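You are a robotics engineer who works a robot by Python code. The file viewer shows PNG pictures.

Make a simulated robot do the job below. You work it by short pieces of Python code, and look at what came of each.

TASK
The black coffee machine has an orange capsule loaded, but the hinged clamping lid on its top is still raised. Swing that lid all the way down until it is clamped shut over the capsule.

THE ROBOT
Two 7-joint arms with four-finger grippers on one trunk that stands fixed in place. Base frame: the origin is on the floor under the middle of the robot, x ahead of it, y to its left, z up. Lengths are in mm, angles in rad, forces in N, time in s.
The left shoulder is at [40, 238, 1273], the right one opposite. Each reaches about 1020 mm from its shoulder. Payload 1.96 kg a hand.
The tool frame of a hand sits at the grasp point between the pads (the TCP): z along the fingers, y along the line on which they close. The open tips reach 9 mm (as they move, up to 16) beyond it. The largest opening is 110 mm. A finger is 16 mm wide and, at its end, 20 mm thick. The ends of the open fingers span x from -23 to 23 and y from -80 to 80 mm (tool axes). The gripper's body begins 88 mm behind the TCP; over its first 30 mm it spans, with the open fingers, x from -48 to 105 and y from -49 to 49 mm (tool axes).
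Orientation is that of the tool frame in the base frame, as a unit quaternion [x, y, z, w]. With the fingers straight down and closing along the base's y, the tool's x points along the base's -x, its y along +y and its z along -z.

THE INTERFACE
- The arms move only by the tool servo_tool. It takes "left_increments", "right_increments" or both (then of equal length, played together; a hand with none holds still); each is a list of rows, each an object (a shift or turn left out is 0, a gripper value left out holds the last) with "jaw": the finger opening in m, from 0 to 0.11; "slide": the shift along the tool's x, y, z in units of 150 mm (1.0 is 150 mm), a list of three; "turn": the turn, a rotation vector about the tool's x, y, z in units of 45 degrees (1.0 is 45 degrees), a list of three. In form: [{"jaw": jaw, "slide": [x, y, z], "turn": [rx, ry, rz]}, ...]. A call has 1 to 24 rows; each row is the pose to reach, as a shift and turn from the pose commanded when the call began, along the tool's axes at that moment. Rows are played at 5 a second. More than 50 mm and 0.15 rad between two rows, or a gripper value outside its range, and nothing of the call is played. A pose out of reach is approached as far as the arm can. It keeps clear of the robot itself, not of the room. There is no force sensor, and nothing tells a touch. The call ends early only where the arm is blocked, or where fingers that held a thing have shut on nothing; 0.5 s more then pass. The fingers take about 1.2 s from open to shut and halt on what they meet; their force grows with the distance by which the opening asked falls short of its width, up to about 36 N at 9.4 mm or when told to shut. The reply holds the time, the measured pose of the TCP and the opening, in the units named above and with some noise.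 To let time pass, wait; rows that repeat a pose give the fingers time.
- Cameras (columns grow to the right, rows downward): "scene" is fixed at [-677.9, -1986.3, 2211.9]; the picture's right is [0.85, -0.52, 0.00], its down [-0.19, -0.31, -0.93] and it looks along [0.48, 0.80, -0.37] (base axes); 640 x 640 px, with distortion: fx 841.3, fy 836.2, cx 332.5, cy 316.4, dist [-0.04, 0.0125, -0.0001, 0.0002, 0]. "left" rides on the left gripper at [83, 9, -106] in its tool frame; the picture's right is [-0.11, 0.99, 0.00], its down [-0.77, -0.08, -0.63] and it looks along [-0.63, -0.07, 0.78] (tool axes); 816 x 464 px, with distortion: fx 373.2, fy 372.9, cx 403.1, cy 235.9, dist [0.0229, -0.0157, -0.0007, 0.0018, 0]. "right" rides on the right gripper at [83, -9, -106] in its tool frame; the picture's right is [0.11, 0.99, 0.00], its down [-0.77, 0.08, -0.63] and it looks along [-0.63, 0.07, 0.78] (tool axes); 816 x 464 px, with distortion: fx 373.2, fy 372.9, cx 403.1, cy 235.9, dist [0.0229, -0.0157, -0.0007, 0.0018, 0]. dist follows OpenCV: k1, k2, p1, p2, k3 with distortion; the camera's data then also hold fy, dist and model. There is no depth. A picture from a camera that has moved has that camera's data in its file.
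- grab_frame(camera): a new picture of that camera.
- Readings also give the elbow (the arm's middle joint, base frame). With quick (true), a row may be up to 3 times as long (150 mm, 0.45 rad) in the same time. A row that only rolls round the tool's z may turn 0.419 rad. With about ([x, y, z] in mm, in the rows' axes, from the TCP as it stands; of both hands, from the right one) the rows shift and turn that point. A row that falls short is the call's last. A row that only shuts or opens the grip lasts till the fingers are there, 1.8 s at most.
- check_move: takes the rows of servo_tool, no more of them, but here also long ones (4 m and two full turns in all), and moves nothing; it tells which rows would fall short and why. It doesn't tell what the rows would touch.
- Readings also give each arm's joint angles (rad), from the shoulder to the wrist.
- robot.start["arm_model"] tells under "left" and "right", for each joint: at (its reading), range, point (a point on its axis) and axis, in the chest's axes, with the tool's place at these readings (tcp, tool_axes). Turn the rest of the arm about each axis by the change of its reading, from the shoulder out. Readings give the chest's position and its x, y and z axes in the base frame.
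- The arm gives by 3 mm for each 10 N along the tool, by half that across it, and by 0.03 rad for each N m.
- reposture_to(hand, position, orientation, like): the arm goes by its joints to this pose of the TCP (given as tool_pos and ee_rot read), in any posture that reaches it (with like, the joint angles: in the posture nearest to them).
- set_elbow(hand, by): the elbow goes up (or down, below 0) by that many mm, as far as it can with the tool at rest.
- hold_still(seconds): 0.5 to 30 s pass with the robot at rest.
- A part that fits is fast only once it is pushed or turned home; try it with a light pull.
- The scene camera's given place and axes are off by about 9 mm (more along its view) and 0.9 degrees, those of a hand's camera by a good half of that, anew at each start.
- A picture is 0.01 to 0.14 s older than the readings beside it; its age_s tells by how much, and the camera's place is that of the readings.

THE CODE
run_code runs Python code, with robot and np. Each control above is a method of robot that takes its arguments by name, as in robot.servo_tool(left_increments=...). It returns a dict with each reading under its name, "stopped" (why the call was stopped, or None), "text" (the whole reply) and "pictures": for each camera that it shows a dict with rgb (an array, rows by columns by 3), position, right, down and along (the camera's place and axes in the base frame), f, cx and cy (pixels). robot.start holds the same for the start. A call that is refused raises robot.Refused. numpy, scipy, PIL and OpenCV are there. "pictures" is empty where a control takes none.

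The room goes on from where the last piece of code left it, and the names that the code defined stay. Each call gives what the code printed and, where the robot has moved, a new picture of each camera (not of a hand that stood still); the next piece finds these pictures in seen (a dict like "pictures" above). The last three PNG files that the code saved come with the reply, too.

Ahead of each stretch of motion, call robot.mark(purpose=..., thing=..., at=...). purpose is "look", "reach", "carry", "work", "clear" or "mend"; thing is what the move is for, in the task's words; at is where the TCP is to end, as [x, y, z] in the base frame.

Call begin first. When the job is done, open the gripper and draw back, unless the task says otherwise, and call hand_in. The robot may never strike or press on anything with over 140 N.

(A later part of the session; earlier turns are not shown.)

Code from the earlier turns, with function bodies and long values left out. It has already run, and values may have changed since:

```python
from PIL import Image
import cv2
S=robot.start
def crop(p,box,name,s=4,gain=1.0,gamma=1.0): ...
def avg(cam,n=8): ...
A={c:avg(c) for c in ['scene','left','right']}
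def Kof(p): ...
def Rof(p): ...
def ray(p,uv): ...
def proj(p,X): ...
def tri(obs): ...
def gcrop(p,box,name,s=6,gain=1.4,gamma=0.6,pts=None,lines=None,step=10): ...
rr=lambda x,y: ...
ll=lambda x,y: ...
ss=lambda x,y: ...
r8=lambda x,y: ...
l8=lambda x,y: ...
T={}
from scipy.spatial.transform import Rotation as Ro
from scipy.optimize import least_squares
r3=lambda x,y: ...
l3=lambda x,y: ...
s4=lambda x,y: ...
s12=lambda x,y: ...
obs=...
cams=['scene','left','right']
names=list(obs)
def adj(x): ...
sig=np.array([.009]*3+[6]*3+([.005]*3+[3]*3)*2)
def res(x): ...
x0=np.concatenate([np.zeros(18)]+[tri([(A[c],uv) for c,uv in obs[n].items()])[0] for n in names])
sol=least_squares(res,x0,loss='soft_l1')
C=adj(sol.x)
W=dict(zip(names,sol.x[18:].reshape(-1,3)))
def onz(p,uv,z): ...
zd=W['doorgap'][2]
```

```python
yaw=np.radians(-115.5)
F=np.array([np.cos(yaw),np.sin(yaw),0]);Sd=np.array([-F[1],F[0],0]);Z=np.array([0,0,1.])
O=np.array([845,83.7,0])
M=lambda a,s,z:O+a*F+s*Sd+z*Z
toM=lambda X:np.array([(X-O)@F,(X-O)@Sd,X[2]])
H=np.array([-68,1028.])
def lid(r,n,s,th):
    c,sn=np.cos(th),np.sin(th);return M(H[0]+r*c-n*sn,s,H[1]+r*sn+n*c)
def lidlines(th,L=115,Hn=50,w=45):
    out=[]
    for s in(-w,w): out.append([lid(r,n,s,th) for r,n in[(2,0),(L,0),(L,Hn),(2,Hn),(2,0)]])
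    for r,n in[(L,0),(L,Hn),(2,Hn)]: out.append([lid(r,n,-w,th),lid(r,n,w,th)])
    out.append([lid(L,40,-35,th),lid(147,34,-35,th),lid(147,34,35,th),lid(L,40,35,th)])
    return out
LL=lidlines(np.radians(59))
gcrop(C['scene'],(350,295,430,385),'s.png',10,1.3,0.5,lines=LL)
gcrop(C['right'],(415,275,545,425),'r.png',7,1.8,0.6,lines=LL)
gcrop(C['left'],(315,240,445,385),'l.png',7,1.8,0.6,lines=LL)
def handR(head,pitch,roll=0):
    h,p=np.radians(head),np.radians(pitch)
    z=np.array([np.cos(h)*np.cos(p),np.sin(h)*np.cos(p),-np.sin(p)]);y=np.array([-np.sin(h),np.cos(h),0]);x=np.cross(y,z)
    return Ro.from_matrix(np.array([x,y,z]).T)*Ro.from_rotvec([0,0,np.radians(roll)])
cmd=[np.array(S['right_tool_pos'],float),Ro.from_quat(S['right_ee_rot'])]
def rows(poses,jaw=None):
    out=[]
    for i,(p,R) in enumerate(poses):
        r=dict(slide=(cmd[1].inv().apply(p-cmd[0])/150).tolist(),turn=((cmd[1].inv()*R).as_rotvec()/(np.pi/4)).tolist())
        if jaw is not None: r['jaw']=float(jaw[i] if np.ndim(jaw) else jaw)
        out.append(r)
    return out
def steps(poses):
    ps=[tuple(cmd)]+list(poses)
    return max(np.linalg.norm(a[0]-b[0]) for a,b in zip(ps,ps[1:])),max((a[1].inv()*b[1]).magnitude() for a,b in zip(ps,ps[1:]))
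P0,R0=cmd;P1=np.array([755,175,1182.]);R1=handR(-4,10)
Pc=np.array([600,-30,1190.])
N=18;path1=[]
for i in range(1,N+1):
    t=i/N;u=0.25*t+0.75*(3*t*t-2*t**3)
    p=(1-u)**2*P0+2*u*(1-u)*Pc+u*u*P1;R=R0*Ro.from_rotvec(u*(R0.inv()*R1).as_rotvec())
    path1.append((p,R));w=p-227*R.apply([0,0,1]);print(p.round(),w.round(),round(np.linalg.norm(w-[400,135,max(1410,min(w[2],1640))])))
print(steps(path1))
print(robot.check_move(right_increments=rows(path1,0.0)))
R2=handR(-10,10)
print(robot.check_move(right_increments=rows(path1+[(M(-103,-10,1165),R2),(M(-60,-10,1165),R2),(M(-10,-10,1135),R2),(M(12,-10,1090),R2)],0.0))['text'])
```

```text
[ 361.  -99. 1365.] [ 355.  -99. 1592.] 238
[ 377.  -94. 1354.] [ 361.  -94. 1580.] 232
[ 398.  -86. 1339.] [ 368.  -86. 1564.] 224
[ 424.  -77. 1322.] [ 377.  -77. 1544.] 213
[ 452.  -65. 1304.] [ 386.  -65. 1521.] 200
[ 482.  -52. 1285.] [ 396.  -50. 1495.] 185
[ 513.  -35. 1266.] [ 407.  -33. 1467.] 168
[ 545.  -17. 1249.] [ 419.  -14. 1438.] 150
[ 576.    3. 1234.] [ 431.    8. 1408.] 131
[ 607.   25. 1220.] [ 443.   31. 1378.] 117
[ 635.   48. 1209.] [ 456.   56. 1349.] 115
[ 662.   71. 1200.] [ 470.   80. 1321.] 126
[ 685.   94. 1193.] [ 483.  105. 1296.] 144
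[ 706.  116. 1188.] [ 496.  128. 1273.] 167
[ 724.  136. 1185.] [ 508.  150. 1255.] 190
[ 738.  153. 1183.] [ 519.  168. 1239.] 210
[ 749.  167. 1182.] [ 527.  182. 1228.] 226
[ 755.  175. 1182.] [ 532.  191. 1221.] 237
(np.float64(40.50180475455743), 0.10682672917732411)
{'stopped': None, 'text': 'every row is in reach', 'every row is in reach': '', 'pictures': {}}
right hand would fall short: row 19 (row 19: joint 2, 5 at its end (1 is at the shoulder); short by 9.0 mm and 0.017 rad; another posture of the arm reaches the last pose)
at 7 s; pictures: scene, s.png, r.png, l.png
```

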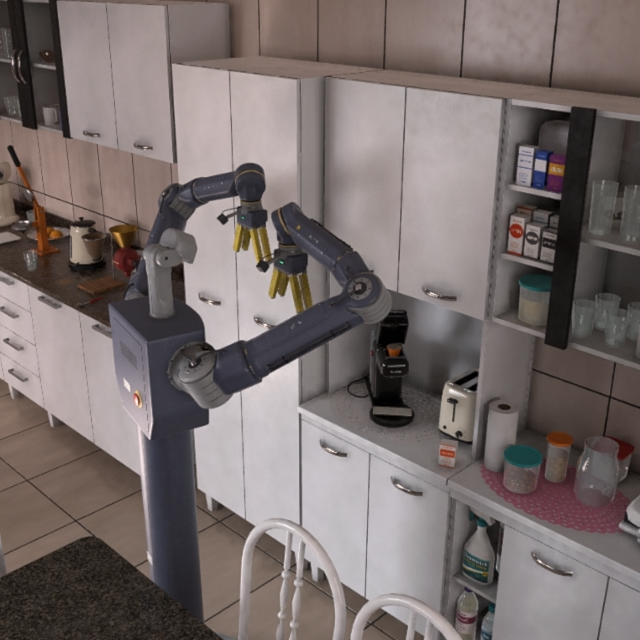

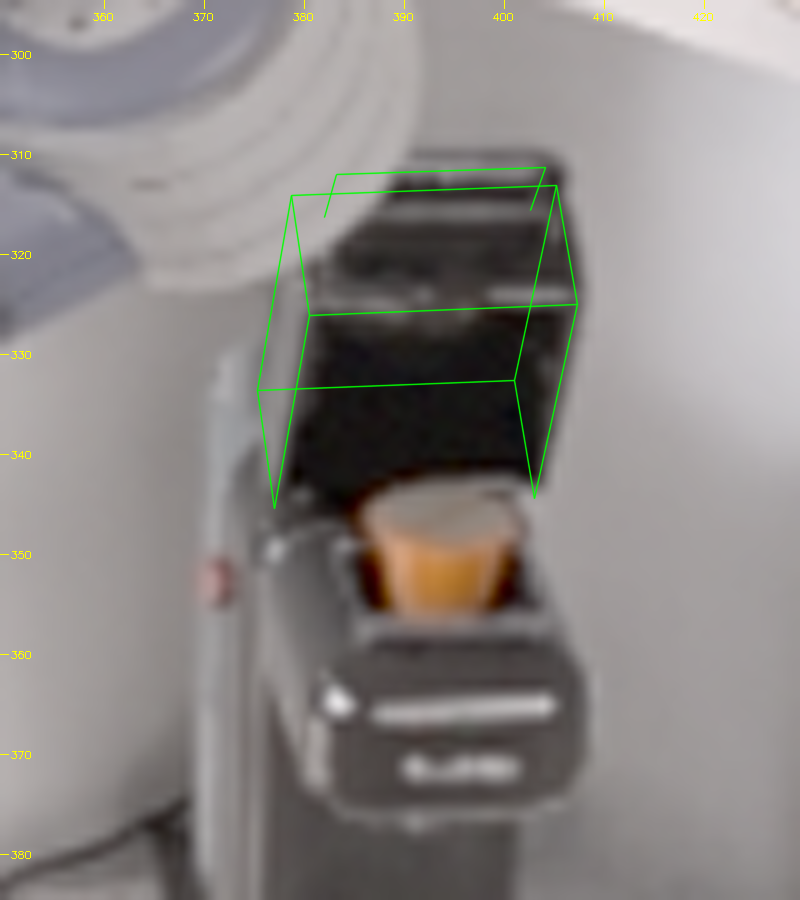

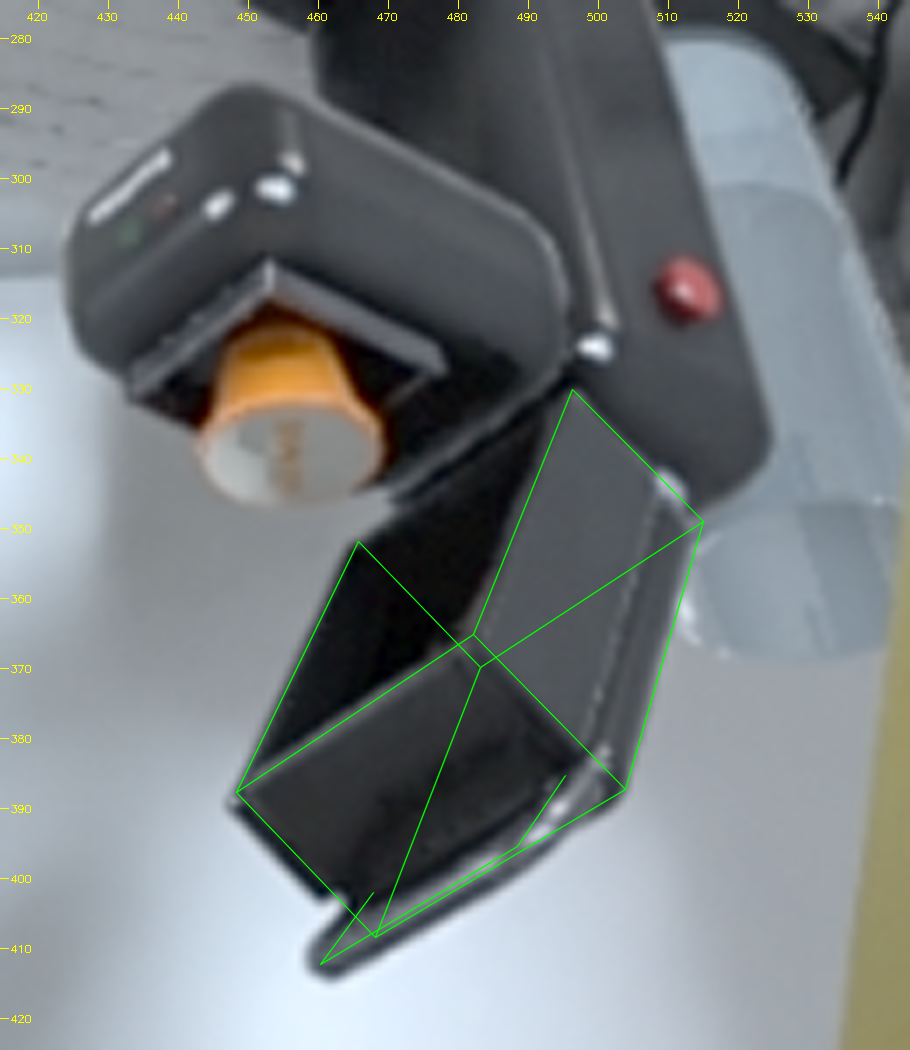

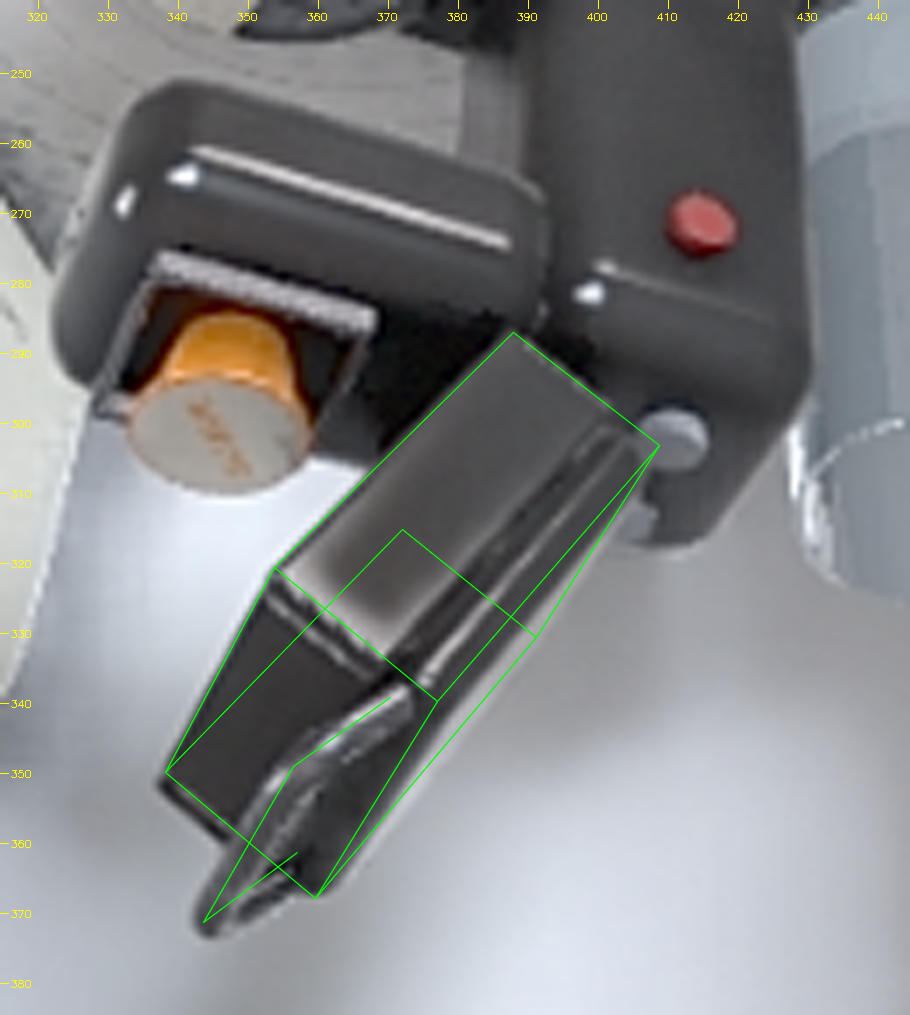

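```python
AM=S['arm_model'];CH=np.array(S['chest position'])
def fk(hand,q):
    m=AM[hand];R=np.eye(3);t=np.zeros(3);pts=[]
    for i in range(7):
        p=np.array(m['point'][i]);ax=np.array(m['axis'][i]);ax/=np.linalg.norm(ax)
        pts.append(R@p+t+CH)
        Ri=Ro.from_rotvec(ax*(q[i]-m['at'][i])).as_matrix()
        t=R@(p-Ri@p)+t;R=R@Ri
    return R@np.array(m['tcp'])+t+CH,Ro.from_matrix(R@np.array(m['tool_axes']).T),np.array(pts)
def ikstep(hand,q,p,R):
    q=np.array(q,float);rg=np.array(AM[hand]['range'])
    def e(q):
        a,b,_=fk(hand,q);return np.r_[(p-a)/300,(R*b.inv()).as_rotvec()]
    for it in range(25):
        e0=e(q)
        if np.linalg.norm(e0)<1e-4:break
        J=np.array([(e0-e(q+1e-5*np.eye(7)[i]))/1e-5 for i in range(7)]).T
        q=np.clip(q+J.T@np.linalg.solve(J@J.T+1e-4*np.eye(6),e0),rg[:,0],rg[:,1])
    return q,np.linalg.norm(e(q))
corner=np.array([612,328.])
def segd(a,b,c):
    t=np.clip((c-a)@(b-a)/((b-a)@(b-a)),0,1);return np.linalg.norm(a+t*(b-a)-c)
def sim(hand,poses,every=3):
    q=np.array(AM[hand]['at'])
    for i,(p,R) in enumerate(poses):
        q,er=ikstep(hand,q,p,R);_,_,pts=fk(hand,q)
        if i%every==0 or i>=len(poses)-5: print(i,p.round(),q.round(2),round(er,3),'elb',pts[3].round(),'wr',pts[5].round(),'corner',round(min(segd(pts[4][:2],pts[5][:2],corner),segd(pts[5][:2],p[:2],corner))))
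def bez(P0,Pc,P1,R0,R1,N):
    out=[]
    for i in range(1,N+1):
        t=i/N;u=0.25*t+0.75*(3*t*t-2*t**3)
        out.append(((1-u)**2*P0+2*u*(1-u)*Pc+u*u*P1,R0*Ro.from_rotvec(u*(R0.inv()*R1).as_rotvec())))
    return out
tail=lambda R:[(M(-103,-10,1165),R),(M(-60,-10,1165),R),(M(-10,-10,1135),R),(M(12,-10,1090),R)]
for hd in(-5,0,5):
    R=handR(hd,10);cmd=[np.array(S['right_tool_pos'],float),Ro.from_quat(S['right_ee_rot'])]
    pp=bez(cmd[0],Pc,P1,cmd[1],R,18)+tail(R)
    print('right',hd,robot.check_move(right_increments=rows(pp,0.0))['text'])
    if hd==0: sim('right',pp)
for hd in(-10,0):
    R=handR(hd,10);cmd=[np.array(S['left_tool_pos'],float),Ro.from_quat(S['left_ee_rot'])]
    pp=bez(cmd[0],np.array([560,185,1215.]),P1,cmd[1],R,18)+tail(R)
    print('left',hd,robot.check_move(left_increments=rows(pp,0.0))['text'])
    sim('left',pp)
```

```text
right -5 right hand would fall short: row 22 (row 22: joint 3, 5 at its end (1 is at the shoulder); short by 12.0 mm and 0.017 rad; another posture of the arm reaches the last pose)
right 0 right hand would fall short: row 22 (row 22: joint 3, 5 at its end (1 is at the shoulder); short by 51.0 mm and 0.017 rad; another posture of the arm reaches the last pose)
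0 [ 361.  -99. 1365.] [ 2.09  0.51 -1.22  2.06 -1.74  2.32 -2.33] 0.0 elb [ 383. -425. 1483.] wr [ 355.  -99. 1593.] corner 495
3 [ 424.  -77. 1322.] [ 2.05  0.48 -1.31  2.09 -1.95  2.2  -2.29] 0.0 elb [ 398. -414. 1466.] wr [ 377.  -79. 1545.] corner 447
6 [ 513.  -35. 1266.] [ 1.97  0.4  -1.47  2.09 -2.29  2.04 -2.19] 0.0 elb [ 425. -381. 1440.] wr [ 407.  -38. 1468.] corner 376
9 [ 607.   25. 1220.] [ 1.9   0.26 -1.65  1.99 -2.69  1.9  -2.03] 0.0 elb [ 454. -321. 1410.] wr [ 443.   23. 1378.] corner 303
12 [ 685.   94. 1193.] [ 1.97  0.04 -1.98  1.78 -2.86  1.65 -1.68] 0.001 elb [ 454. -223. 1432.] wr [ 482.   93. 1296.] corner 234
15 [ 738.  153. 1183.] [ 2.04 -0.23 -2.28  1.53 -2.86  1.47 -1.34] 0.0 elb [ 429. -111. 1444.] wr [ 517.  153. 1240.] corner 175
17 [ 755.  175. 1182.] [ 2.02 -0.32 -2.36  1.42 -2.86  1.43 -1.27] 0.0 elb [ 421.  -75. 1433.] wr [ 531.  175. 1222.] corner 153
18 [ 880.  181. 1165.] [ 1.76 -0.35 -2.35  0.82 -2.78  1.07 -1.45] 0.0 elb [ 444.  -62. 1327.] wr [ 656.  181. 1205.] corner 153
19 [ 862.  142. 1165.] [ 1.85 -0.27 -2.38  1.07 -2.86  1.16 -1.34] 0.0 elb [ 451.  -99. 1366.] wr [ 637.  142. 1205.] corner 188
20 [ 840.   97. 1135.] [ 1.94 -0.27 -2.57  1.28 -2.86  1.18 -1.07] 0.021 elb [ 444. -103. 1397.] wr [ 615.  100. 1176.] corner 228
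21 [ 831.   77. 1090.] [ 1.89 -0.27 -2.57  1.33 -2.86  1.23 -0.98] 0.147 elb [ 449. -103. 1379.] wr [ 596.   98. 1141.] corner 230
right 5 right hand would fall short: row 21, 22 (row 21: joint 3, 5 at its end (1 is at the shoulder); short by 30.0 mm and 0.017 rad; another posture of the arm reaches the last pose)
left -10 left hand would fall short: row 13, 14, 15, 16, 17, 18, 19, 20, 21, 22 (row 13: joint 5 at its end (1 is at the shoulder); short by 14.0 mm and 0.052 rad; another posture of the arm reaches the last pose)
0 [ 400.  211. 1407.] [ 2.35  0.75 -1.55  1.94 -1.71  2.34 -2.66] 0.0 elb [ 285.  518. 1517.] wr [ 393.  212. 1635.] corner 241
3 [ 444.  205. 1359.] [ 2.25  0.78 -1.52  2.05 -1.84  2.14 -2.53] 0.0 elb [ 303.  526. 1486.] wr [ 396.  208. 1582.] corner 208
6 [ 513.  195. 1296.] [ 2.1   0.81 -1.55  2.18 -2.11  1.89 -2.37] 0.0 elb [ 324.  536. 1440.] wr [ 407.  206. 1497.] corner 165
9 [ 595.  187. 1240.] [ 1.93  0.82 -1.63  2.24 -2.54  1.65 -2.21] 0.0 elb [ 346.  540. 1385.] wr [ 432.  206. 1398.] corner 142
12 [ 674.  180. 1203.] [ 1.88  0.79 -1.87  2.17 -2.86  1.36 -1.92] 0.116 elb [ 362.  530. 1365.] wr [ 472.  209. 1306.] corner 138
15 [ 734.  176. 1186.] [ 2.23  0.41 -2.57  2.1  -2.86  1.22 -1.02] 0.6 elb [ 384.  400. 1503.] wr [ 492.  185. 1255.] corner 147
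17 [ 755.  175. 1182.] [ 2.22  0.33 -2.57  2.07 -2.86  1.27 -0.9 ] 0.673 elb [ 397.  364. 1506.] wr [ 500.  157. 1250.] corner 162
18 [ 880.  181. 1165.] [ 2.02  0.31 -2.57  1.58 -2.86  0.92 -0.82] 0.661 elb [ 437.  358. 1433.] wr [ 638.  189. 1210.] corner 78
19 [ 862.  142. 1165.] [ 2.05  0.23 -2.57  1.63 -2.86  0.99 -0.8 ] 0.601 elb [ 439.  321. 1449.] wr [ 620.  141. 1218.] corner 112
20 [ 840.   97. 1135.] [ 2.05  0.09 -2.57  1.67 -2.86  1.09 -0.74] 0.577 elb [ 446.  261. 1451.] wr [ 592.   74. 1200.] corner 160
21 [ 831.   77. 1090.] [ 2.   -0.   -2.57  1.67 -2.86  1.16 -0.67] 0.615 elb [ 455.  219. 1430.] wr [ 573.   31. 1166.] corner 197
left 0 left hand would fall short: row 13, 14, 15, 16, 17, 18, 19, 20, 21, 22 (row 13: joint 5 at its end (1 is at the shoulder); short by 9.0 mm and 0.035 rad; another posture of the arm reaches the last pose)
0 [ 400.  211. 1407.] [ 2.35  0.75 -1.55  1.94 -1.71  2.34 -2.65] 0.0 elb [ 285.  517. 1517.] wr [ 393.  212. 1635.] corner 242
3 [ 444.  205. 1359.] [ 2.26  0.77 -1.53  2.05 -1.85  2.16 -2.52] 0.0 elb [ 303.  523. 1490.] wr [ 396.  204. 1582.] corner 208
6 [ 513.  195. 1296.] [ 2.12  0.78 -1.58  2.18 -2.14  1.93 -2.33] 0.0 elb [ 328.  526. 1450.] wr [ 406.  193. 1497.] corner 165
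9 [ 595.  187. 1240.] [ 1.98  0.76 -1.69  2.23 -2.59  1.75 -2.14] 0.0 elb [ 356.  521. 1405.] wr [ 431.  184. 1398.] corner 142
12 [ 674.  180. 1203.] [ 2.12  0.62 -2.19  2.17 -2.86  1.41 -1.63] 0.114 elb [ 371.  475. 1451.] wr [ 470.  178. 1307.] corner 149
15 [ 734.  176. 1186.] [ 2.25  0.27 -2.57  2.06 -2.86  1.31 -0.96] 0.391 elb [ 392.  337. 1524.] wr [ 497.  135. 1265.] corner 170
17 [ 755.  175. 1182.] [ 2.23  0.19 -2.57  2.02 -2.86  1.35 -0.86] 0.473 elb [ 402.  305. 1520.] wr [ 505.  109. 1255.] corner 178
18 [ 880.  181. 1165.] [ 2.03  0.21 -2.57  1.54 -2.86  1.01 -0.88] 0.422 elb [ 443.  314. 1443.] wr [ 646.  142. 1224.] corner 105
19 [ 862.  142. 1165.] [ 2.06  0.14 -2.57  1.59 -2.86  1.08 -0.88] 0.382 elb [ 442.  281. 1455.] wr [ 625.  100. 1226.] corner 137
20 [ 840.   97. 1135.] [ 2.04  0.02 -2.57  1.62 -2.86  1.18 -0.84] 0.38 elb [ 447.  231. 1449.] wr [ 597.   43. 1201.] corner 184
21 [ 831.   77. 1090.] [ 1.98 -0.05 -2.57  1.6  -2.86  1.24 -0.79] 0.428 elb [ 456.  198. 1423.] wr [ 581.    9. 1163.] corner 214
at 11 s; pictures: scene
```

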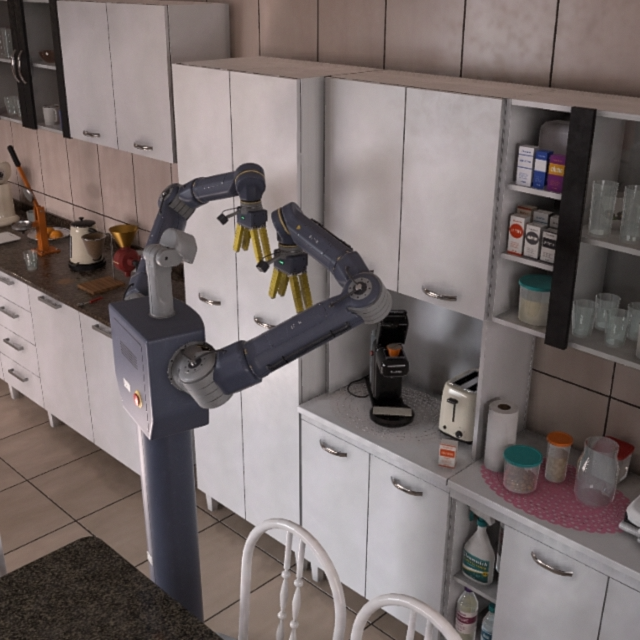

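```python
def ikopt(hand,q0,p,R,wm=0.02,qref=None,wr=0.0):
    rg=np.array(AM[hand]['range']);mid=rg.mean(1);half=(rg[:,1]-rg[:,0])/2
    def e(q):
        a,b,_=fk(hand,q)
        return np.r_[(p-a)/30,10*(R*b.inv()).as_rotvec(),wm*((q-mid)/half)**3,wr*(q-(q0 if qref is None else qref))]
    s=least_squares(e,np.clip(q0,rg[:,0]+.01,rg[:,1]-.01),bounds=(rg[:,0],rg[:,1]),max_nfev=60)
    return s.x,np.linalg.norm(s.fun[:6])
for hand,hd,seeds in[('right',-5,[[1.3,-.1,-1.2,1.4,-1,-1.4,1],[1.9,-.2,-2.1,1.4,-1,-1.4,-2],[1.6,0,-1.6,1.4,-1,-1.4,-2.5]]),('left',-5,[[1.9,.4,-2.1,2,-1,-1.4,-1],[1.5,.8,-1.5,2,-1,-1.4,-1],[.7,.2,-.3,2,-2,-1,-1]])]:
    R=handR(hd,10)
    for sd in seeds:
        q,er=ikstep(hand,np.array(sd),P1,R)
        print(hand,q.round(2),round(er,3),fk(hand,q)[2][3].round())
        if er<.01:
            for p,_ in tail(R):
                q,er=ikstep(hand,q,p,R);pts=fk(hand,q)[2]
                print('    ',q.round(2),round(er,3),pts[3].round(),round(segd(pts[4][:2],pts[5][:2],corner)))
```

```text
right [ 0.87 -0.4  -0.7   1.36 -0.28 -1.55  1.27] 0.021 [ 362.  -45. 1036.]
right [ 2.15 -0.4  -2.57  1.37  1.32 -1.27 -3.  ] 0.632 [ 390.  -48. 1469.]
right [ 2.15 -0.4  -2.57  1.37  1.32 -1.27 -3.  ] 0.632 [ 390.  -48. 1469.]
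left [ 2.28  0.23 -2.57  2.02  0.37 -1.25 -3.  ] 0.624 [ 388.  321. 1535.]
left [ 1.49  0.73 -1.61  1.97  2.83  1.37 -1.97] 0.0 [ 391.  509. 1244.]
     [ 1.47  0.58 -1.59  1.51  2.86  0.98 -1.88] 0.118 [ 426.  455. 1235.] 41
     [ 1.46  0.54 -1.57  1.57  2.86  1.11 -1.92] 0.065 [ 434.  439. 1228.] 63
     [ 1.42  0.48 -1.59  1.61  2.81  1.23 -1.91] 0.0 [ 443.  413. 1209.] 85
     [ 1.35  0.44 -1.61  1.59  2.72  1.26 -1.87] 0.0 [ 444.  397. 1181.] 95
left [ 0.71  0.34 -0.4   2.09 -2.86  1.46  3.  ] 0.756 [337. 376. 973.]
at 11 s; pictures: none, as the robot has not moved
```

```python
wrap=lambda a:(a+np.pi)%(2*np.pi)-np.pi
def ikfree(hand,q,p,R):
    q=np.array(q,float);idx=[0,1,3,4,5,6]
    def e(q):
        a,b,_=fk(hand,q);return np.r_[(p-a)/300,(R*b.inv()).as_rotvec()]
    for it in range(40):
        e0=e(q)
        if np.linalg.norm(e0)<1e-3:break
        J=np.array([(e0-e(q+1e-5*np.eye(7)[i]))/1e-5 for i in idx]).T
        d=J.T@np.linalg.solve(J@J.T+1e-3*np.eye(6),e0);q[idx]+=d*min(1,0.5/np.abs(d).max())
    return wrap(q),np.linalg.norm(e(q))
for hand in['right','left']:
  R=handR(-3,10)
  for nm,p in[('pre',P1),('behind',M(-103,-10,1165)),('end',M(12,-10,1090))]:
    print(hand,nm)
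    for br in(1,-1):
        q=np.array([2,-.3 if hand=='right' else .4,-2.4,1.4,-2.86 if br>0 else 1.1,1.4*br,-1.3 if br>0 else 2.6])
        for q3 in(-2.4,-2,-1.6,-1.2,-.8,-.3):
            q[2]=q3;q,er=ikfree(hand,q,p,R);pts=fk(hand,q)[2];rg=np.array(AM[hand]['range'])
            print('  ',q.round(2),round(er,2),'margin',round(min((q-rg[:,0]).min(),(rg[:,1]-q).min()),2),pts[3].round(),round(segd(pts[4][:2],pts[5][:2],corner)))
```

```text
right pre
   [ 2.04 -0.37 -2.4   1.38 -2.78  1.44 -1.26] 0.0 margin 0.03 [ 412.  -57. 1435.] 163
   [ 1.78 -0.18 -2.    1.38  3.06  1.74 -1.71] 0.0 margin -0.19 [ 463. -127. 1348.] 163
   [ 1.49 -0.12 -1.6   1.38  2.64  1.88 -2.14] 0.0 margin 0.22 [ 474. -153. 1236.] 163
   [ 1.2  -0.17 -1.2   1.38  2.3   1.83 -2.49] 0.0 margin 0.23 [ 446. -134. 1126.] 163
   [ 0.93 -0.34 -0.8   1.38  2.05  1.61 -2.75] 0.0 margin 0.07 [ 382.  -70. 1045.] 163
   [ 0.68 -0.68 -0.3   1.38  1.85  1.14 -2.97] 0.0 margin -0.28 [ 277.   50. 1032.] 163
   [ 2.04 -0.37 -2.4   1.38  1.19 -1.44  2.71] 0.0 margin 0.03 [ 412.  -57. 1435.] 163
   [ 1.78 -0.18 -2.    1.38  0.98 -1.74  2.5 ] 0.0 margin 0.22 [ 463. -127. 1348.] 163
   [ 1.49 -0.12 -1.6   1.38  0.7  -1.88  2.2 ] 0.0 margin 0.28 [ 474. -153. 1236.] 163
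   [ 1.2  -0.17 -1.2   1.38  0.31 -1.83  1.81] 0.0 margin 0.23 [ 446. -134. 1126.] 163
   [ 0.93 -0.34 -0.8   1.38 -0.14 -1.61  1.35] 0.0 margin 0.07 [ 382.  -70. 1045.] 163
   [ 0.68 -0.68 -0.3   1.38 -0.68 -1.14  0.79] 0.0 margin -0.28 [ 277.   49. 1032.] 163
right behind
   [ 1.76 -0.4  -2.4   0.77 -2.7   1.09 -1.47] 0.0 margin 0.0 [ 437.  -46. 1324.] 142
   [ 1.63 -0.31 -2.    0.77 -3.06  1.22 -1.7 ] 0.0 margin -0.2 [ 453.  -75. 1282.] 142
   [ 1.47 -0.27 -1.6   0.77  2.88  1.28 -1.94] 0.0 margin -0.02 [ 455.  -86. 1231.] 142
   [ 1.31 -0.3  -1.2   0.77  2.56  1.27 -2.16] 0.0 margin 0.1 [ 444.  -78. 1180.] 143
   [ 1.18 -0.38 -0.8   0.77  2.27  1.18 -2.33] 0.0 margin 0.02 [ 420.  -51. 1141.] 142
   [ 1.07 -0.54 -0.3   0.77  1.94  0.98 -2.49] 0.0 margin -0.14 [ 383.   -1. 1121.] 142
   [ 1.76 -0.4  -2.4   0.77  1.03 -1.09  2.27] 0.0 margin 0.0 [ 437.  -46. 1324.] 142
   [ 1.63 -0.31 -2.    0.77  0.76 -1.22  2.11] 0.0 margin 0.09 [ 453.  -75. 1282.] 142
   [ 1.47 -0.27 -1.6   0.77  0.45 -1.28  1.92] 0.0 margin 0.13 [ 455.  -87. 1231.] 142
   [ 1.31 -0.3  -1.2   0.77  0.12 -1.27  1.69] 0.0 margin 0.1 [ 444.  -78. 1180.] 143
   [ 1.18 -0.38 -0.8   0.77 -0.23 -1.18  1.45] 0.0 margin 0.02 [ 420.  -51. 1140.] 143
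   [ 1.07 -0.54 -0.3   0.77 -0.68 -0.98  1.17] 0.0 margin -0.14 [ 383.   -1. 1121.] 142
right end
   [ 1.79 -0.16 -2.4   1.29 -3.08  1.39 -1.26] 0.0 margin -0.22 [ 469. -145. 1342.] 239
   [ 1.58 -0.01 -2.    1.29  2.9   1.52 -1.64] 0.0 margin -0.03 [ 482. -204. 1262.] 239
   [ 1.34  0.05 -1.6   1.29  2.63  1.55 -1.97] 0.0 margin 0.23 [ 472. -226. 1171.] 239
   [ 1.1   0.01 -1.2   1.29  2.41  1.48 -2.26] 0.0 margin 0.41 [ 440. -210. 1083.] 239
   [ 0.89 -0.13 -0.8   1.29  2.23  1.31 -2.52] 0.0 margin 0.27 [ 392. -156. 1016.] 239
   [ 0.71 -0.42 -0.3   1.29  2.08  0.98 -2.82] 0.0 margin -0.02 [324. -49. 988.] 239
   [ 1.79 -0.16 -2.4   1.29  0.85 -1.39  2.67] 0.0 margin 0.17 [ 469. -145. 1342.] 239
   [ 1.58 -0.01 -2.    1.29  0.64 -1.52  2.39] 0.0 margin 0.39 [ 482. -204. 1262.] 239
   [ 1.34  0.05 -1.6   1.29  0.4  -1.55  2.08] 0.0 margin 0.45 [ 472. -226. 1171.] 239
   [ 1.1   0.01 -1.2   1.29  0.12 -1.48  1.74] 0.0 margin 0.41 [ 440. -210. 1083.] 239
   [ 0.89 -0.13 -0.8   1.29 -0.18 -1.31  1.36] 0.0 margin 0.27 [ 392. -156. 1016.] 239
   [ 0.71 -0.42 -0.3   1.29 -0.54 -0.98  0.85] 0.0 margin -0.02 [324. -49. 988.] 239
left pre
   [ 2.04  0.5  -2.4   1.97  2.85  1.36 -1.29] 0.0 margin 0.01 [ 407.  432. 1431.] 125
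   [ 1.78  0.66 -2.    1.97  2.83  1.4  -1.67] 0.0 margin 0.03 [ 403.  487. 1335.] 119
   [ 1.49  0.71 -1.6   1.97  2.81  1.43 -1.99] 0.0 margin 0.05 [ 395.  503. 1242.] 120
   [ 1.2   0.67 -1.2   1.97  2.78  1.45 -2.3 ] 0.0 margin 0.08 [ 384.  491. 1151.] 125
   [ 0.93  0.53 -0.8   1.97  2.74  1.47 -2.66] 0.0 margin 0.12 [ 369.  443. 1056.] 136
   [ 0.69  0.16 -0.3   1.97  2.69  1.47  3.05] 0.0 margin -0.05 [343. 299. 955.] 162
   [ 2.04  0.5  -2.4   1.97  0.48 -1.36  2.62] 0.0 margin 0.17 [ 407.  432. 1431.] 125
   [ 1.78  0.66 -2.    1.97  0.49 -1.4   2.27] 0.0 margin 0.54 [ 403.  487. 1335.] 119
   [ 1.49  0.71 -1.6   1.97  0.49 -1.43  1.97] 0.0 margin 0.54 [ 395.  503. 1242.] 120
   [ 1.2   0.67 -1.2   1.97  0.47 -1.45  1.68] 0.0 margin 0.54 [ 384.  491. 1151.] 125
   [ 0.93  0.53 -0.8   1.97  0.45 -1.47  1.33] 0.0 margin 0.54 [ 369.  443. 1056.] 136
   [ 0.69  0.16 -0.3   1.97  0.39 -1.47  0.75] 0.0 margin 0.54 [343. 299. 955.] 162
left behind
   [ 1.92  0.39 -2.4   1.51  2.96  0.98 -1.14] 0.0 margin -0.1 [ 441.  385. 1394.] 58
   [ 1.71  0.52 -2.    1.51  2.96  1.01 -1.53] 0.0 margin -0.1 [ 436.  434. 1316.] 45
   [ 1.48  0.57 -1.6   1.51  2.95  1.04 -1.88] 0.0 margin -0.08 [ 429.  450. 1236.] 44
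   [ 1.24  0.54 -1.2   1.51  2.92  1.06 -2.22] 0.0 margin -0.06 [ 419.  438. 1156.] 50
   [ 1.03  0.41 -0.8   1.51  2.89  1.08 -2.59] 0.0 margin -0.03 [ 407.  395. 1078.] 67
   [ 0.85  0.13 -0.3   1.51  2.84  1.09 -3.12] 0.0 margin -0.12 [ 391.  286. 1005.] 109
   [ 1.92  0.39 -2.4   1.51  0.34 -0.98  2.52] 0.0 margin 0.17 [ 441.  385. 1394.] 58
   [ 1.71  0.52 -2.    1.51  0.36 -1.01  2.15] 0.0 margin 0.57 [ 436.  434. 1316.] 45
   [ 1.48  0.57 -1.6   1.51  0.36 -1.04  1.81] 0.0 margin 0.97 [ 429.  450. 1236.] 44
   [ 1.24  0.54 -1.2   1.51  0.35 -1.06  1.49] 0.0 margin 0.94 [ 419.  438. 1155.] 50
   [ 1.03  0.41 -0.8   1.51  0.33 -1.08  1.14] 0.0 margin 0.81 [ 407.  395. 1078.] 67
   [ 0.85  0.13 -0.3   1.51  0.29 -1.09  0.61] 0.0 margin 0.53 [ 391.  286. 1005.] 109
left end
   [ 1.82  0.21 -2.4   1.58  2.89  1.3  -1.17] 0.0 margin -0.03 [ 470.  310. 1357.] 114
   [ 1.59  0.37 -2.    1.58  2.78  1.32 -1.56] 0.0 margin 0.08 [ 464.  370. 1269.] 91
   [ 1.34  0.42 -1.6   1.58  2.7   1.31 -1.89] 0.0 margin 0.16 [ 446.  391. 1177.] 97
   [ 1.09  0.38 -1.2   1.58  2.63  1.27 -2.21] 0.0 margin 0.23 [ 419.  376. 1087.] 118
   [ 0.86  0.24 -0.8   1.58  2.59  1.19 -2.56] 0.0 margin 0.27 [ 384.  322. 1005.] 156
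   [ 0.66 -0.08 -0.3   1.58  2.59  1.04 -3.09] 0.0 margin -0.09 [335. 193. 944.] 224
   [ 1.82  0.21 -2.4   1.58  0.47 -1.3   2.69] 0.0 margin 0.17 [ 470.  310. 1356.] 114
   [ 1.59  0.37 -2.    1.58  0.38 -1.32  2.33] 0.0 margin 0.57 [ 464.  370. 1269.] 91
   [ 1.34  0.42 -1.6   1.58  0.29 -1.31  1.99] 0.0 margin 0.82 [ 446.  391. 1177.] 97
   [ 1.09  0.38 -1.2   1.58  0.2  -1.27  1.63] 0.0 margin 0.78 [ 419.  376. 1087.] 118
   [ 0.86  0.24 -0.8   1.58  0.1  -1.19  1.23] 0.0 margin 0.64 [ 384.  322. 1005.] 156
   [ 0.66 -0.08 -0.3   1.58  0.01 -1.04  0.61] 0.0 margin 0.32 [335. 193. 944.] 224
at 11 s; pictures: none, as the robot has not moved
```

```python
cmd=[np.array(S['right_tool_pos'],float),Ro.from_quat(S['right_ee_rot'])]
H=np.array([-68,1029.]);HN=49
fing=np.array([[x,sg*(20+0.12*(14-z)),z] for x in(-23,0,23) for sg in(-1,1) for z in np.arange(-86,15,4.)])
def toL(X,th):
    X=np.atleast_2d(X);a=(X-O)@F-H[0];z=X[:,2]-H[1];c,sn=np.cos(th),np.sin(th)
    return np.c_[a*c+z*sn,-a*sn+z*c,(X-O)@Sd]
def contact(thd,R,rc=98,sc=3,gap=0):
    th=np.radians(thd);p=lid(rc,HN,sc,th)-R.apply([23,-20,14])
    L=toL(p+R.apply(fing),th);m=(np.abs(L[:,2])<44)&(L[:,0]<150)
    top=np.where(L[:,0]<115,HN,HN-4-(L[:,0]-115)*0.15)
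    pen=(top-L[:,1])[m].max();nv=lid(0,1,0,th)-lid(0,0,0,th)
    return p+nv*(pen+gap),R
body=np.array([[-50,y,z] for y in(-52,0,52) for z in np.arange(-260,-87,4.)])
ND=np.array([.971,.238,0]);PD=np.array([813,33,1271.])
def headroom(p,R):
    X=p+R.apply(np.r_[body,fing]);d=(X-PD)@ND;dz=1271-X[:,2]
    return np.hypot(np.maximum(-d,0),np.maximum(dz,0)).min()
def plan(hd,p0,p1):
    out=[]
    for th in(59,45,30,15,0):
        u=1-th/59;out.append(contact(th,handR(hd,p0+(p1-p0)*u),rc=82+16*u))
    return out
for hd,p0,p1 in[(0,15,30),(-3,16,30),(0,18,32)]:
    R=handR(hd,p0);B=contact(59,R,rc=82,gap=14)
    pre=B[0]+np.array([-120,-8,22])
    pp=bez(cmd[0],np.array([610,-30,1200.]),pre,cmd[1],R,16)+[B]+plan(hd,p0,p1)
    pp.append((pp[-1][0]-[0,0,12],pp[-1][1]))
    print(hd,p0,p1,robot.check_move(right_increments=rows(pp,0.0))['text'])
    for p,R in pp[15:]: print('   ',p.round(),toM(p).round(),round(headroom(p,R)))
    if hd==-3: sim('right',pp,1)
```

```text
0 15 30 every row is in reach
    [ 761.  180. 1189.] [ -51. -117. 1189.] 59
    [ 881.  188. 1167.] [-110.  -12. 1167.] 20
    [ 876.  177. 1159.] [ -98.  -12. 1159.] 29
    [ 862.  145. 1155.] [ -62.  -11. 1155.] 31
    [ 850.  116. 1143.] [ -31.   -9. 1143.] 42
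    [ 841.   93. 1127.] [  -7.   -8. 1127.] 54
    [ 834.   75. 1105.] [  12.   -6. 1105.] 71
    [ 834.   75. 1093.] [  12.   -6. 1093.] 81
-3 16 30 every row is in reach
    [ 761.  178. 1187.] [ -49. -116. 1187.] 60
    [ 881.  186. 1165.] [-107.  -11. 1165.] 18
    [ 876.  175. 1158.] [ -95.  -11. 1158.] 27
    [ 863.  144. 1154.] [ -62.  -10. 1154.] 29
    [ 851.  116. 1143.] [ -32.   -8. 1143.] 39
    [ 842.   93. 1127.] [  -8.   -7. 1127.] 51
    [ 835.   75. 1105.] [  12.   -5. 1105.] 69
    [ 835.   75. 1093.] [  12.   -5. 1093.] 79
0 [ 363.  -98. 1365.] [ 2.09  0.51 -1.22  2.05 -1.75  2.32 -2.33] 0.0 elb [ 383. -425. 1483.] wr [ 357.  -99. 1592.] corner 493
1 [ 383.  -92. 1352.] [ 2.08  0.5  -1.26  2.06 -1.81  2.29 -2.33] 0.0 elb [ 388. -422. 1478.] wr [ 365.  -92. 1579.] corner 478
2 [ 410.  -83. 1335.] [ 2.06  0.49 -1.3   2.06 -1.89  2.24 -2.32] 0.0 elb [ 394. -417. 1472.] wr [ 376.  -83. 1560.] corner 458
3 [ 441.  -71. 1316.] [ 2.04  0.47 -1.34  2.06 -1.99  2.19 -2.3 ] 0.0 elb [ 402. -409. 1464.] wr [ 389.  -72. 1538.] corner 435
4 [ 475.  -57. 1296.] [ 2.01  0.44 -1.4   2.06 -2.1   2.13 -2.27] 0.0 elb [ 412. -397. 1456.] wr [ 402.  -57. 1512.] corner 409
5 [ 511.  -39. 1276.] [ 1.99  0.4  -1.46  2.04 -2.23  2.07 -2.23] 0.0 elb [ 423. -381. 1446.] wr [ 416.  -38. 1483.] corner 381
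6 [ 547.  -19. 1257.] [ 1.96  0.36 -1.52  2.01 -2.36  2.01 -2.18] 0.0 elb [ 434. -362. 1436.] wr [ 431.  -17. 1453.] corner 353
7 [ 583.    4. 1240.] [ 1.93  0.3  -1.58  1.97 -2.5   1.96 -2.13] 0.0 elb [ 445. -338. 1425.] wr [ 446.    7. 1422.] corner 325
8 [ 617.   29. 1225.] [ 1.9   0.24 -1.64  1.91 -2.63  1.91 -2.07] 0.0 elb [ 455. -312. 1413.] wr [ 461.   33. 1391.] corner 299
9 [ 649.   55. 1213.] [ 1.87  0.17 -1.7   1.84 -2.75  1.87 -2.02] 0.0 elb [ 463. -282. 1401.] wr [ 476.   60. 1361.] corner 272
10 [ 678.   82. 1204.] [ 1.85  0.1  -1.75  1.75 -2.86  1.83 -1.97] 0.0 elb [ 468. -252. 1389.] wr [ 491.   88. 1333.] corner 244
11 [ 703.  107. 1197.] [ 1.89  0.02 -1.88  1.66 -2.86  1.72 -1.83] 0.0 elb [ 464. -214. 1404.] wr [ 505.  115. 1308.] corner 217
12 [ 725.  131. 1192.] [ 1.92 -0.07 -1.98  1.56 -2.86  1.63 -1.71] 0.0 elb [ 457. -176. 1411.] wr [ 518.  140. 1287.] corner 192
13 [ 742.  152. 1189.] [ 1.93 -0.15 -2.06  1.47 -2.86  1.57 -1.63] 0.0 elb [ 451. -143. 1411.] wr [ 529.  162. 1270.] corner 170
14 [ 754.  168. 1188.] [ 1.93 -0.21 -2.12  1.39 -2.86  1.54 -1.57] 0.0 elb [ 446. -118. 1408.] wr [ 537.  179. 1257.] corner 153
15 [ 761.  178. 1187.] [ 1.93 -0.25 -2.15  1.34 -2.86  1.51 -1.55] 0.0 elb [ 442. -103. 1404.] wr [ 542.  189. 1250.] corner 142
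16 [ 881.  186. 1165.] [ 1.69 -0.35 -2.1   0.71 -2.78  1.14 -1.74] 0.0 elb [ 446.  -61. 1303.] wr [ 662.  197. 1228.] corner 140
17 [ 876.  175. 1158.] [ 1.7  -0.31 -2.11  0.8  -2.81  1.17 -1.7 ] 0.0 elb [ 452.  -76. 1310.] wr [ 657.  186. 1220.] corner 149
18 [ 863.  144. 1154.] [ 1.76 -0.21 -2.11  0.99 -2.79  1.22 -1.68] 0.0 elb [ 462. -116. 1335.] wr [ 648.  155. 1229.] corner 177
19 [ 851.  116. 1143.] [ 1.78 -0.14 -2.1   1.11 -2.76  1.24 -1.68] 0.0 elb [ 468. -149. 1347.] wr [ 642.  127. 1232.] corner 203
20 [ 842.   93. 1127.] [ 1.79 -0.08 -2.1   1.19 -2.73  1.24 -1.69] 0.0 elb [ 472. -173. 1350.] wr [ 638.  104. 1229.] corner 225
21 [ 835.   75. 1105.] [ 1.77 -0.04 -2.09  1.23 -2.7   1.23 -1.71] 0.0 elb [ 475. -191. 1345.] wr [ 638.   86. 1219.] corner 244
22 [ 835.   75. 1093.] [ 1.76 -0.04 -2.1   1.23 -2.71  1.23 -1.69] 0.0 elb [ 477. -190. 1337.] wr [ 638.   86. 1207.] corner 244
0 18 32 every row is in reach
    [ 762.  179. 1188.] [ -50. -116. 1188.] 59
    [ 882.  187. 1166.] [-109.  -11. 1166.] 13
    [ 877.  176. 1159.] [ -97.  -11. 1159.] 22
    [ 862.  143. 1154.] [ -61.  -10. 1154.] 26
    [ 851.  116. 1143.] [ -31.   -8. 1143.] 36
    [ 842.   93. 1128.] [  -7.   -7. 1128.] 49
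    [ 835.   75. 1105.] [  12.   -5. 1105.] 66
    [ 835.   75. 1093.] [  12.   -5. 1093.] 76
at 13 s; pictures: scene
```

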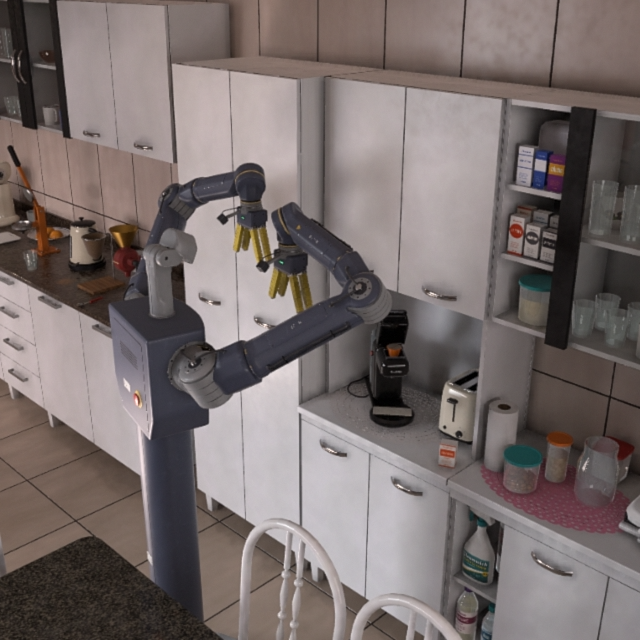

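```python
Rs=handR(0,13);B=contact(59,Rs,rc=76,sc=-3,gap=13)
pre=B[0]+np.array([-120,-6,18])
pp=bez(cmd[0],np.array([615,-30,1200.]),pre,cmd[1],Rs,17)
full=pp+[B]+plan(0,13,30);full.append((full[-1][0]-[0,0,12],full[-1][1]))
print(B[0],headroom(*B),steps(pp),min(headroom(*x) for x in pp))
ck=robot.check_move(right_increments=rows(full,0.0))['text'];print(ck)
def go(poses,jaw=None):
    global cmd,last
    r=robot.servo_tool(right_increments=rows(poses,jaw));last=r
    print(r['text'])
    p=np.array(r['right_tool_pos']);R=Ro.from_quat(r['right_ee_rot'])
    print('stopped',r['stopped'],'err',p-poses[-1][0],(R*poses[-1][1].inv()).as_rotvec())
    cmd=[poses[-1][0].copy(),poses[-1][1]] if r['stopped'] is None else [p,R]
    return r
if ck.startswith('every'):
    robot.mark(purpose='reach',thing='clamping lid of the coffee machine',at=pre.tolist())
    go(pp,0.0)
```

```text
[ 875.089  191.503 1159.957] 32.57417926604037 (np.float64(43.582345005337174), 0.10884239233654806) 70.943106028624
every row is in reach
clock: 20.0
left_tool_pos: [393.7, 212.3, 1415.5]
left_ee_rot: [-0.03, 1.0, 0.0, 0.0]
left_finger_gap: 110.0
left_joint angles: [2.367, 0.749, -1.555, 1.918, -1.696, 2.372, -2.677]
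left_elbow: [280.7, 513.4, 1520.9]
right_tool_pos: [755.2, 187.5, 1178.6]
right_ee_rot: [0.001, 0.783, 0.0, 0.622]
right_finger_gap: 0.1
right_joint angles: [1.976, -0.297, -2.271, 1.377, -2.861, 1.445, -1.382]
right_elbow: [433.7, -85.4, 1416.8]
right joints allow a turn about the tool's z of: [4.363, -0.524]
chest position: [0.1, 0.5, 1272.9]
chest axes: [[1.0, -0.0001, 0.0], [0.0001, 1.0, 0.0001], [0.0, -0.0001, 1.0]]
stopped None err [0.111 1.997 0.643] [ 0.001  0.001 -0.002]
at 20 s; pictures: scene, right
```

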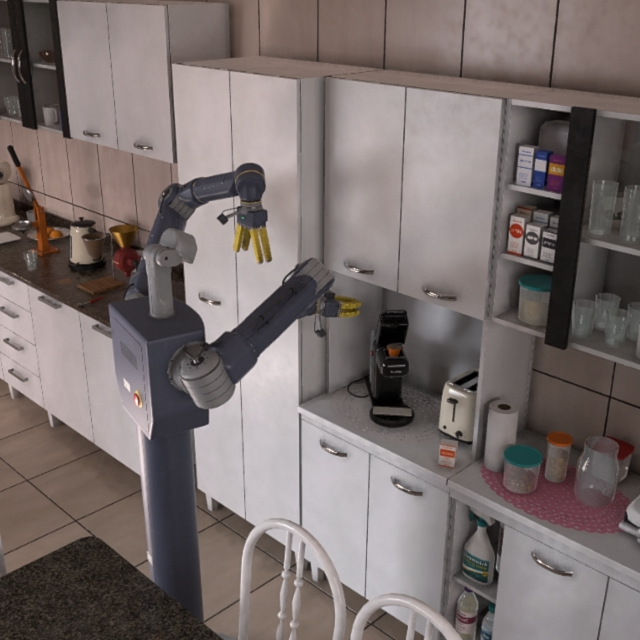

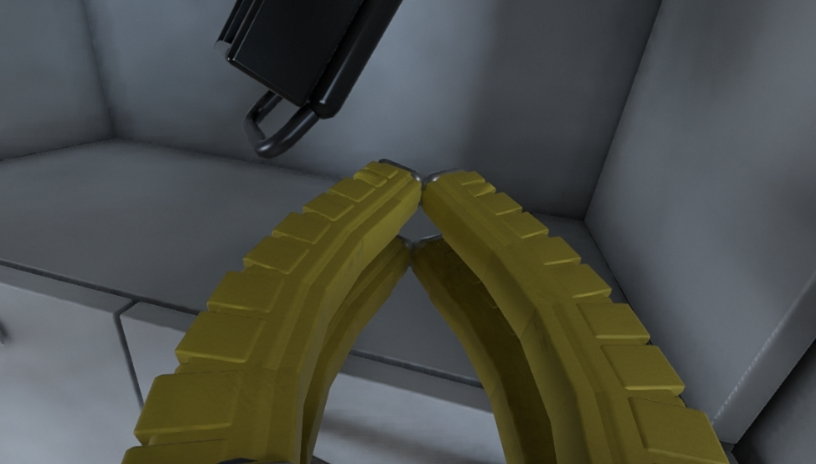

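```python
A2={c:avg(c,5) for c in ['scene','left','right']}
def fixed(p,c):
    q=dict(C[c]);q['rgb']=p['rgb'];return q
pT=np.array(last['right_tool_pos']);RT=Ro.from_quat(last['right_ee_rot'])
def ontool(p,uv,x):
    o,d=ray(p,uv);o=RT.inv().apply(o-pT);d=RT.inv().apply(d);return o+d*(x-o[0])/d[0]
for uv in[(421,180),(381,159),(368,164),(330,188),(303,206),(274,227),(245,257),(208,300),(176,350),(136,432),(476,172),(521,205),(580,256),(648,332),(682,385)]:
    print(uv,ontool(A2['right'],uv,23).round(1))
LL=lidlines(np.radians(59),Hn=49)
door=[[PD+t*np.array([-.238,.971,0]) for t in np.linspace(-50,320,12)]]
for k,uv2,r,l in[('hfl',(227,60),(530,738),(310,660)),('hfr',(215,45),(262,914),(180,898)),('hfl_top',(301,107),(665,868),(432,760))]:
    X,e=tri([(C['right'],r8(*r)),(C['left'],l8(*l)),(A2['right'],uv2)]);print(k,X,toM(X),e)
print('doorgap',tri([(C['right'],r3(611,983)),(C['scene'],s4(632,250)),(A2['right'],(117,314))]))
for uv in[(0,281),(117,314),(345,375),(490,412)]:
    o,d=ray(A2['right'],uv);print(o+d*((PD-o)@ND)/(d@ND))
box=[[pT+RT.apply([x,y,z]) for x,y in[(-48,-49),(-48,49),(48,49),(48,-49),(-48,-49)]] for z in(-88,-160)]
gcrop(A2['right'],(0,0,816,464),'r.png',2,1.8,0.6,lines=LL+door,step=50)
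gcrop(fixed(A2['scene'],'scene'),(280,240,430,400),'s.png',7,1.2,0.6,lines=door+box)
gcrop(fixed(A2['left'],'left'),(200,60,600,464),'l.png',3,1.6,0.6,lines=door+box,step=20)
```

```text
(421, 180) [23.   2.4 -4. ]
(381, 159) [ 23.  -10.7   7.3]
(368, 164) [ 23.  -14.8   3.1]
(330, 188) [ 23.  -24.7 -13.4]
(303, 206) [ 23.  -30.4 -23.4]
(274, 227) [ 23.  -35.5 -33.4]
(245, 257) [ 23.  -38.9 -44.7]
(208, 300) [ 23.  -41.8 -57.6]
(176, 350) [ 23.  -42.7 -68.9]
(136, 432) [ 23.  -42.2 -82.5]
(476, 172) [23.  21.4  4.5]
(521, 205) [ 23.   32.4 -13.4]
(580, 256) [ 23.   42.5 -35. ]
(648, 332) [ 23.   48.4 -58.1]
(682, 385) [ 23.   48.7 -69.9]
hfl [ 807.276  109.323 1131.036] [  -6.887  -45.08  1131.036] [array([1. , 0.3]), array([-1. ,  0.4]), array([-0.3, -3.3])]
hfr [ 890.029   70.385 1129.427] [  -7.367   46.375 1129.427] [array([0.1, 0.4]), array([-0. , -0.3]), array([-0.3, -0.5])]
hfl_top [ 817.878  136.753 1149.616] [ -36.208  -47.319 1149.616] [array([ 0. , -0.8]), array([0.2, 0.7]), array([-0.8,  0.2])]
doorgap (array([ 812.208,   30.866, 1273.281]), [array([-0.7,  0.2]), array([-0.5, -0.3]), array([-0.1, -2.3])])
[ 834.193  -53.465 1274.061]
[ 813.952   29.117 1276.465]
[ 780.316  166.345 1279.492]
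[ 761.957  241.246 1279.528]
at 24 s; pictures: r.png, s.png, l.png
```

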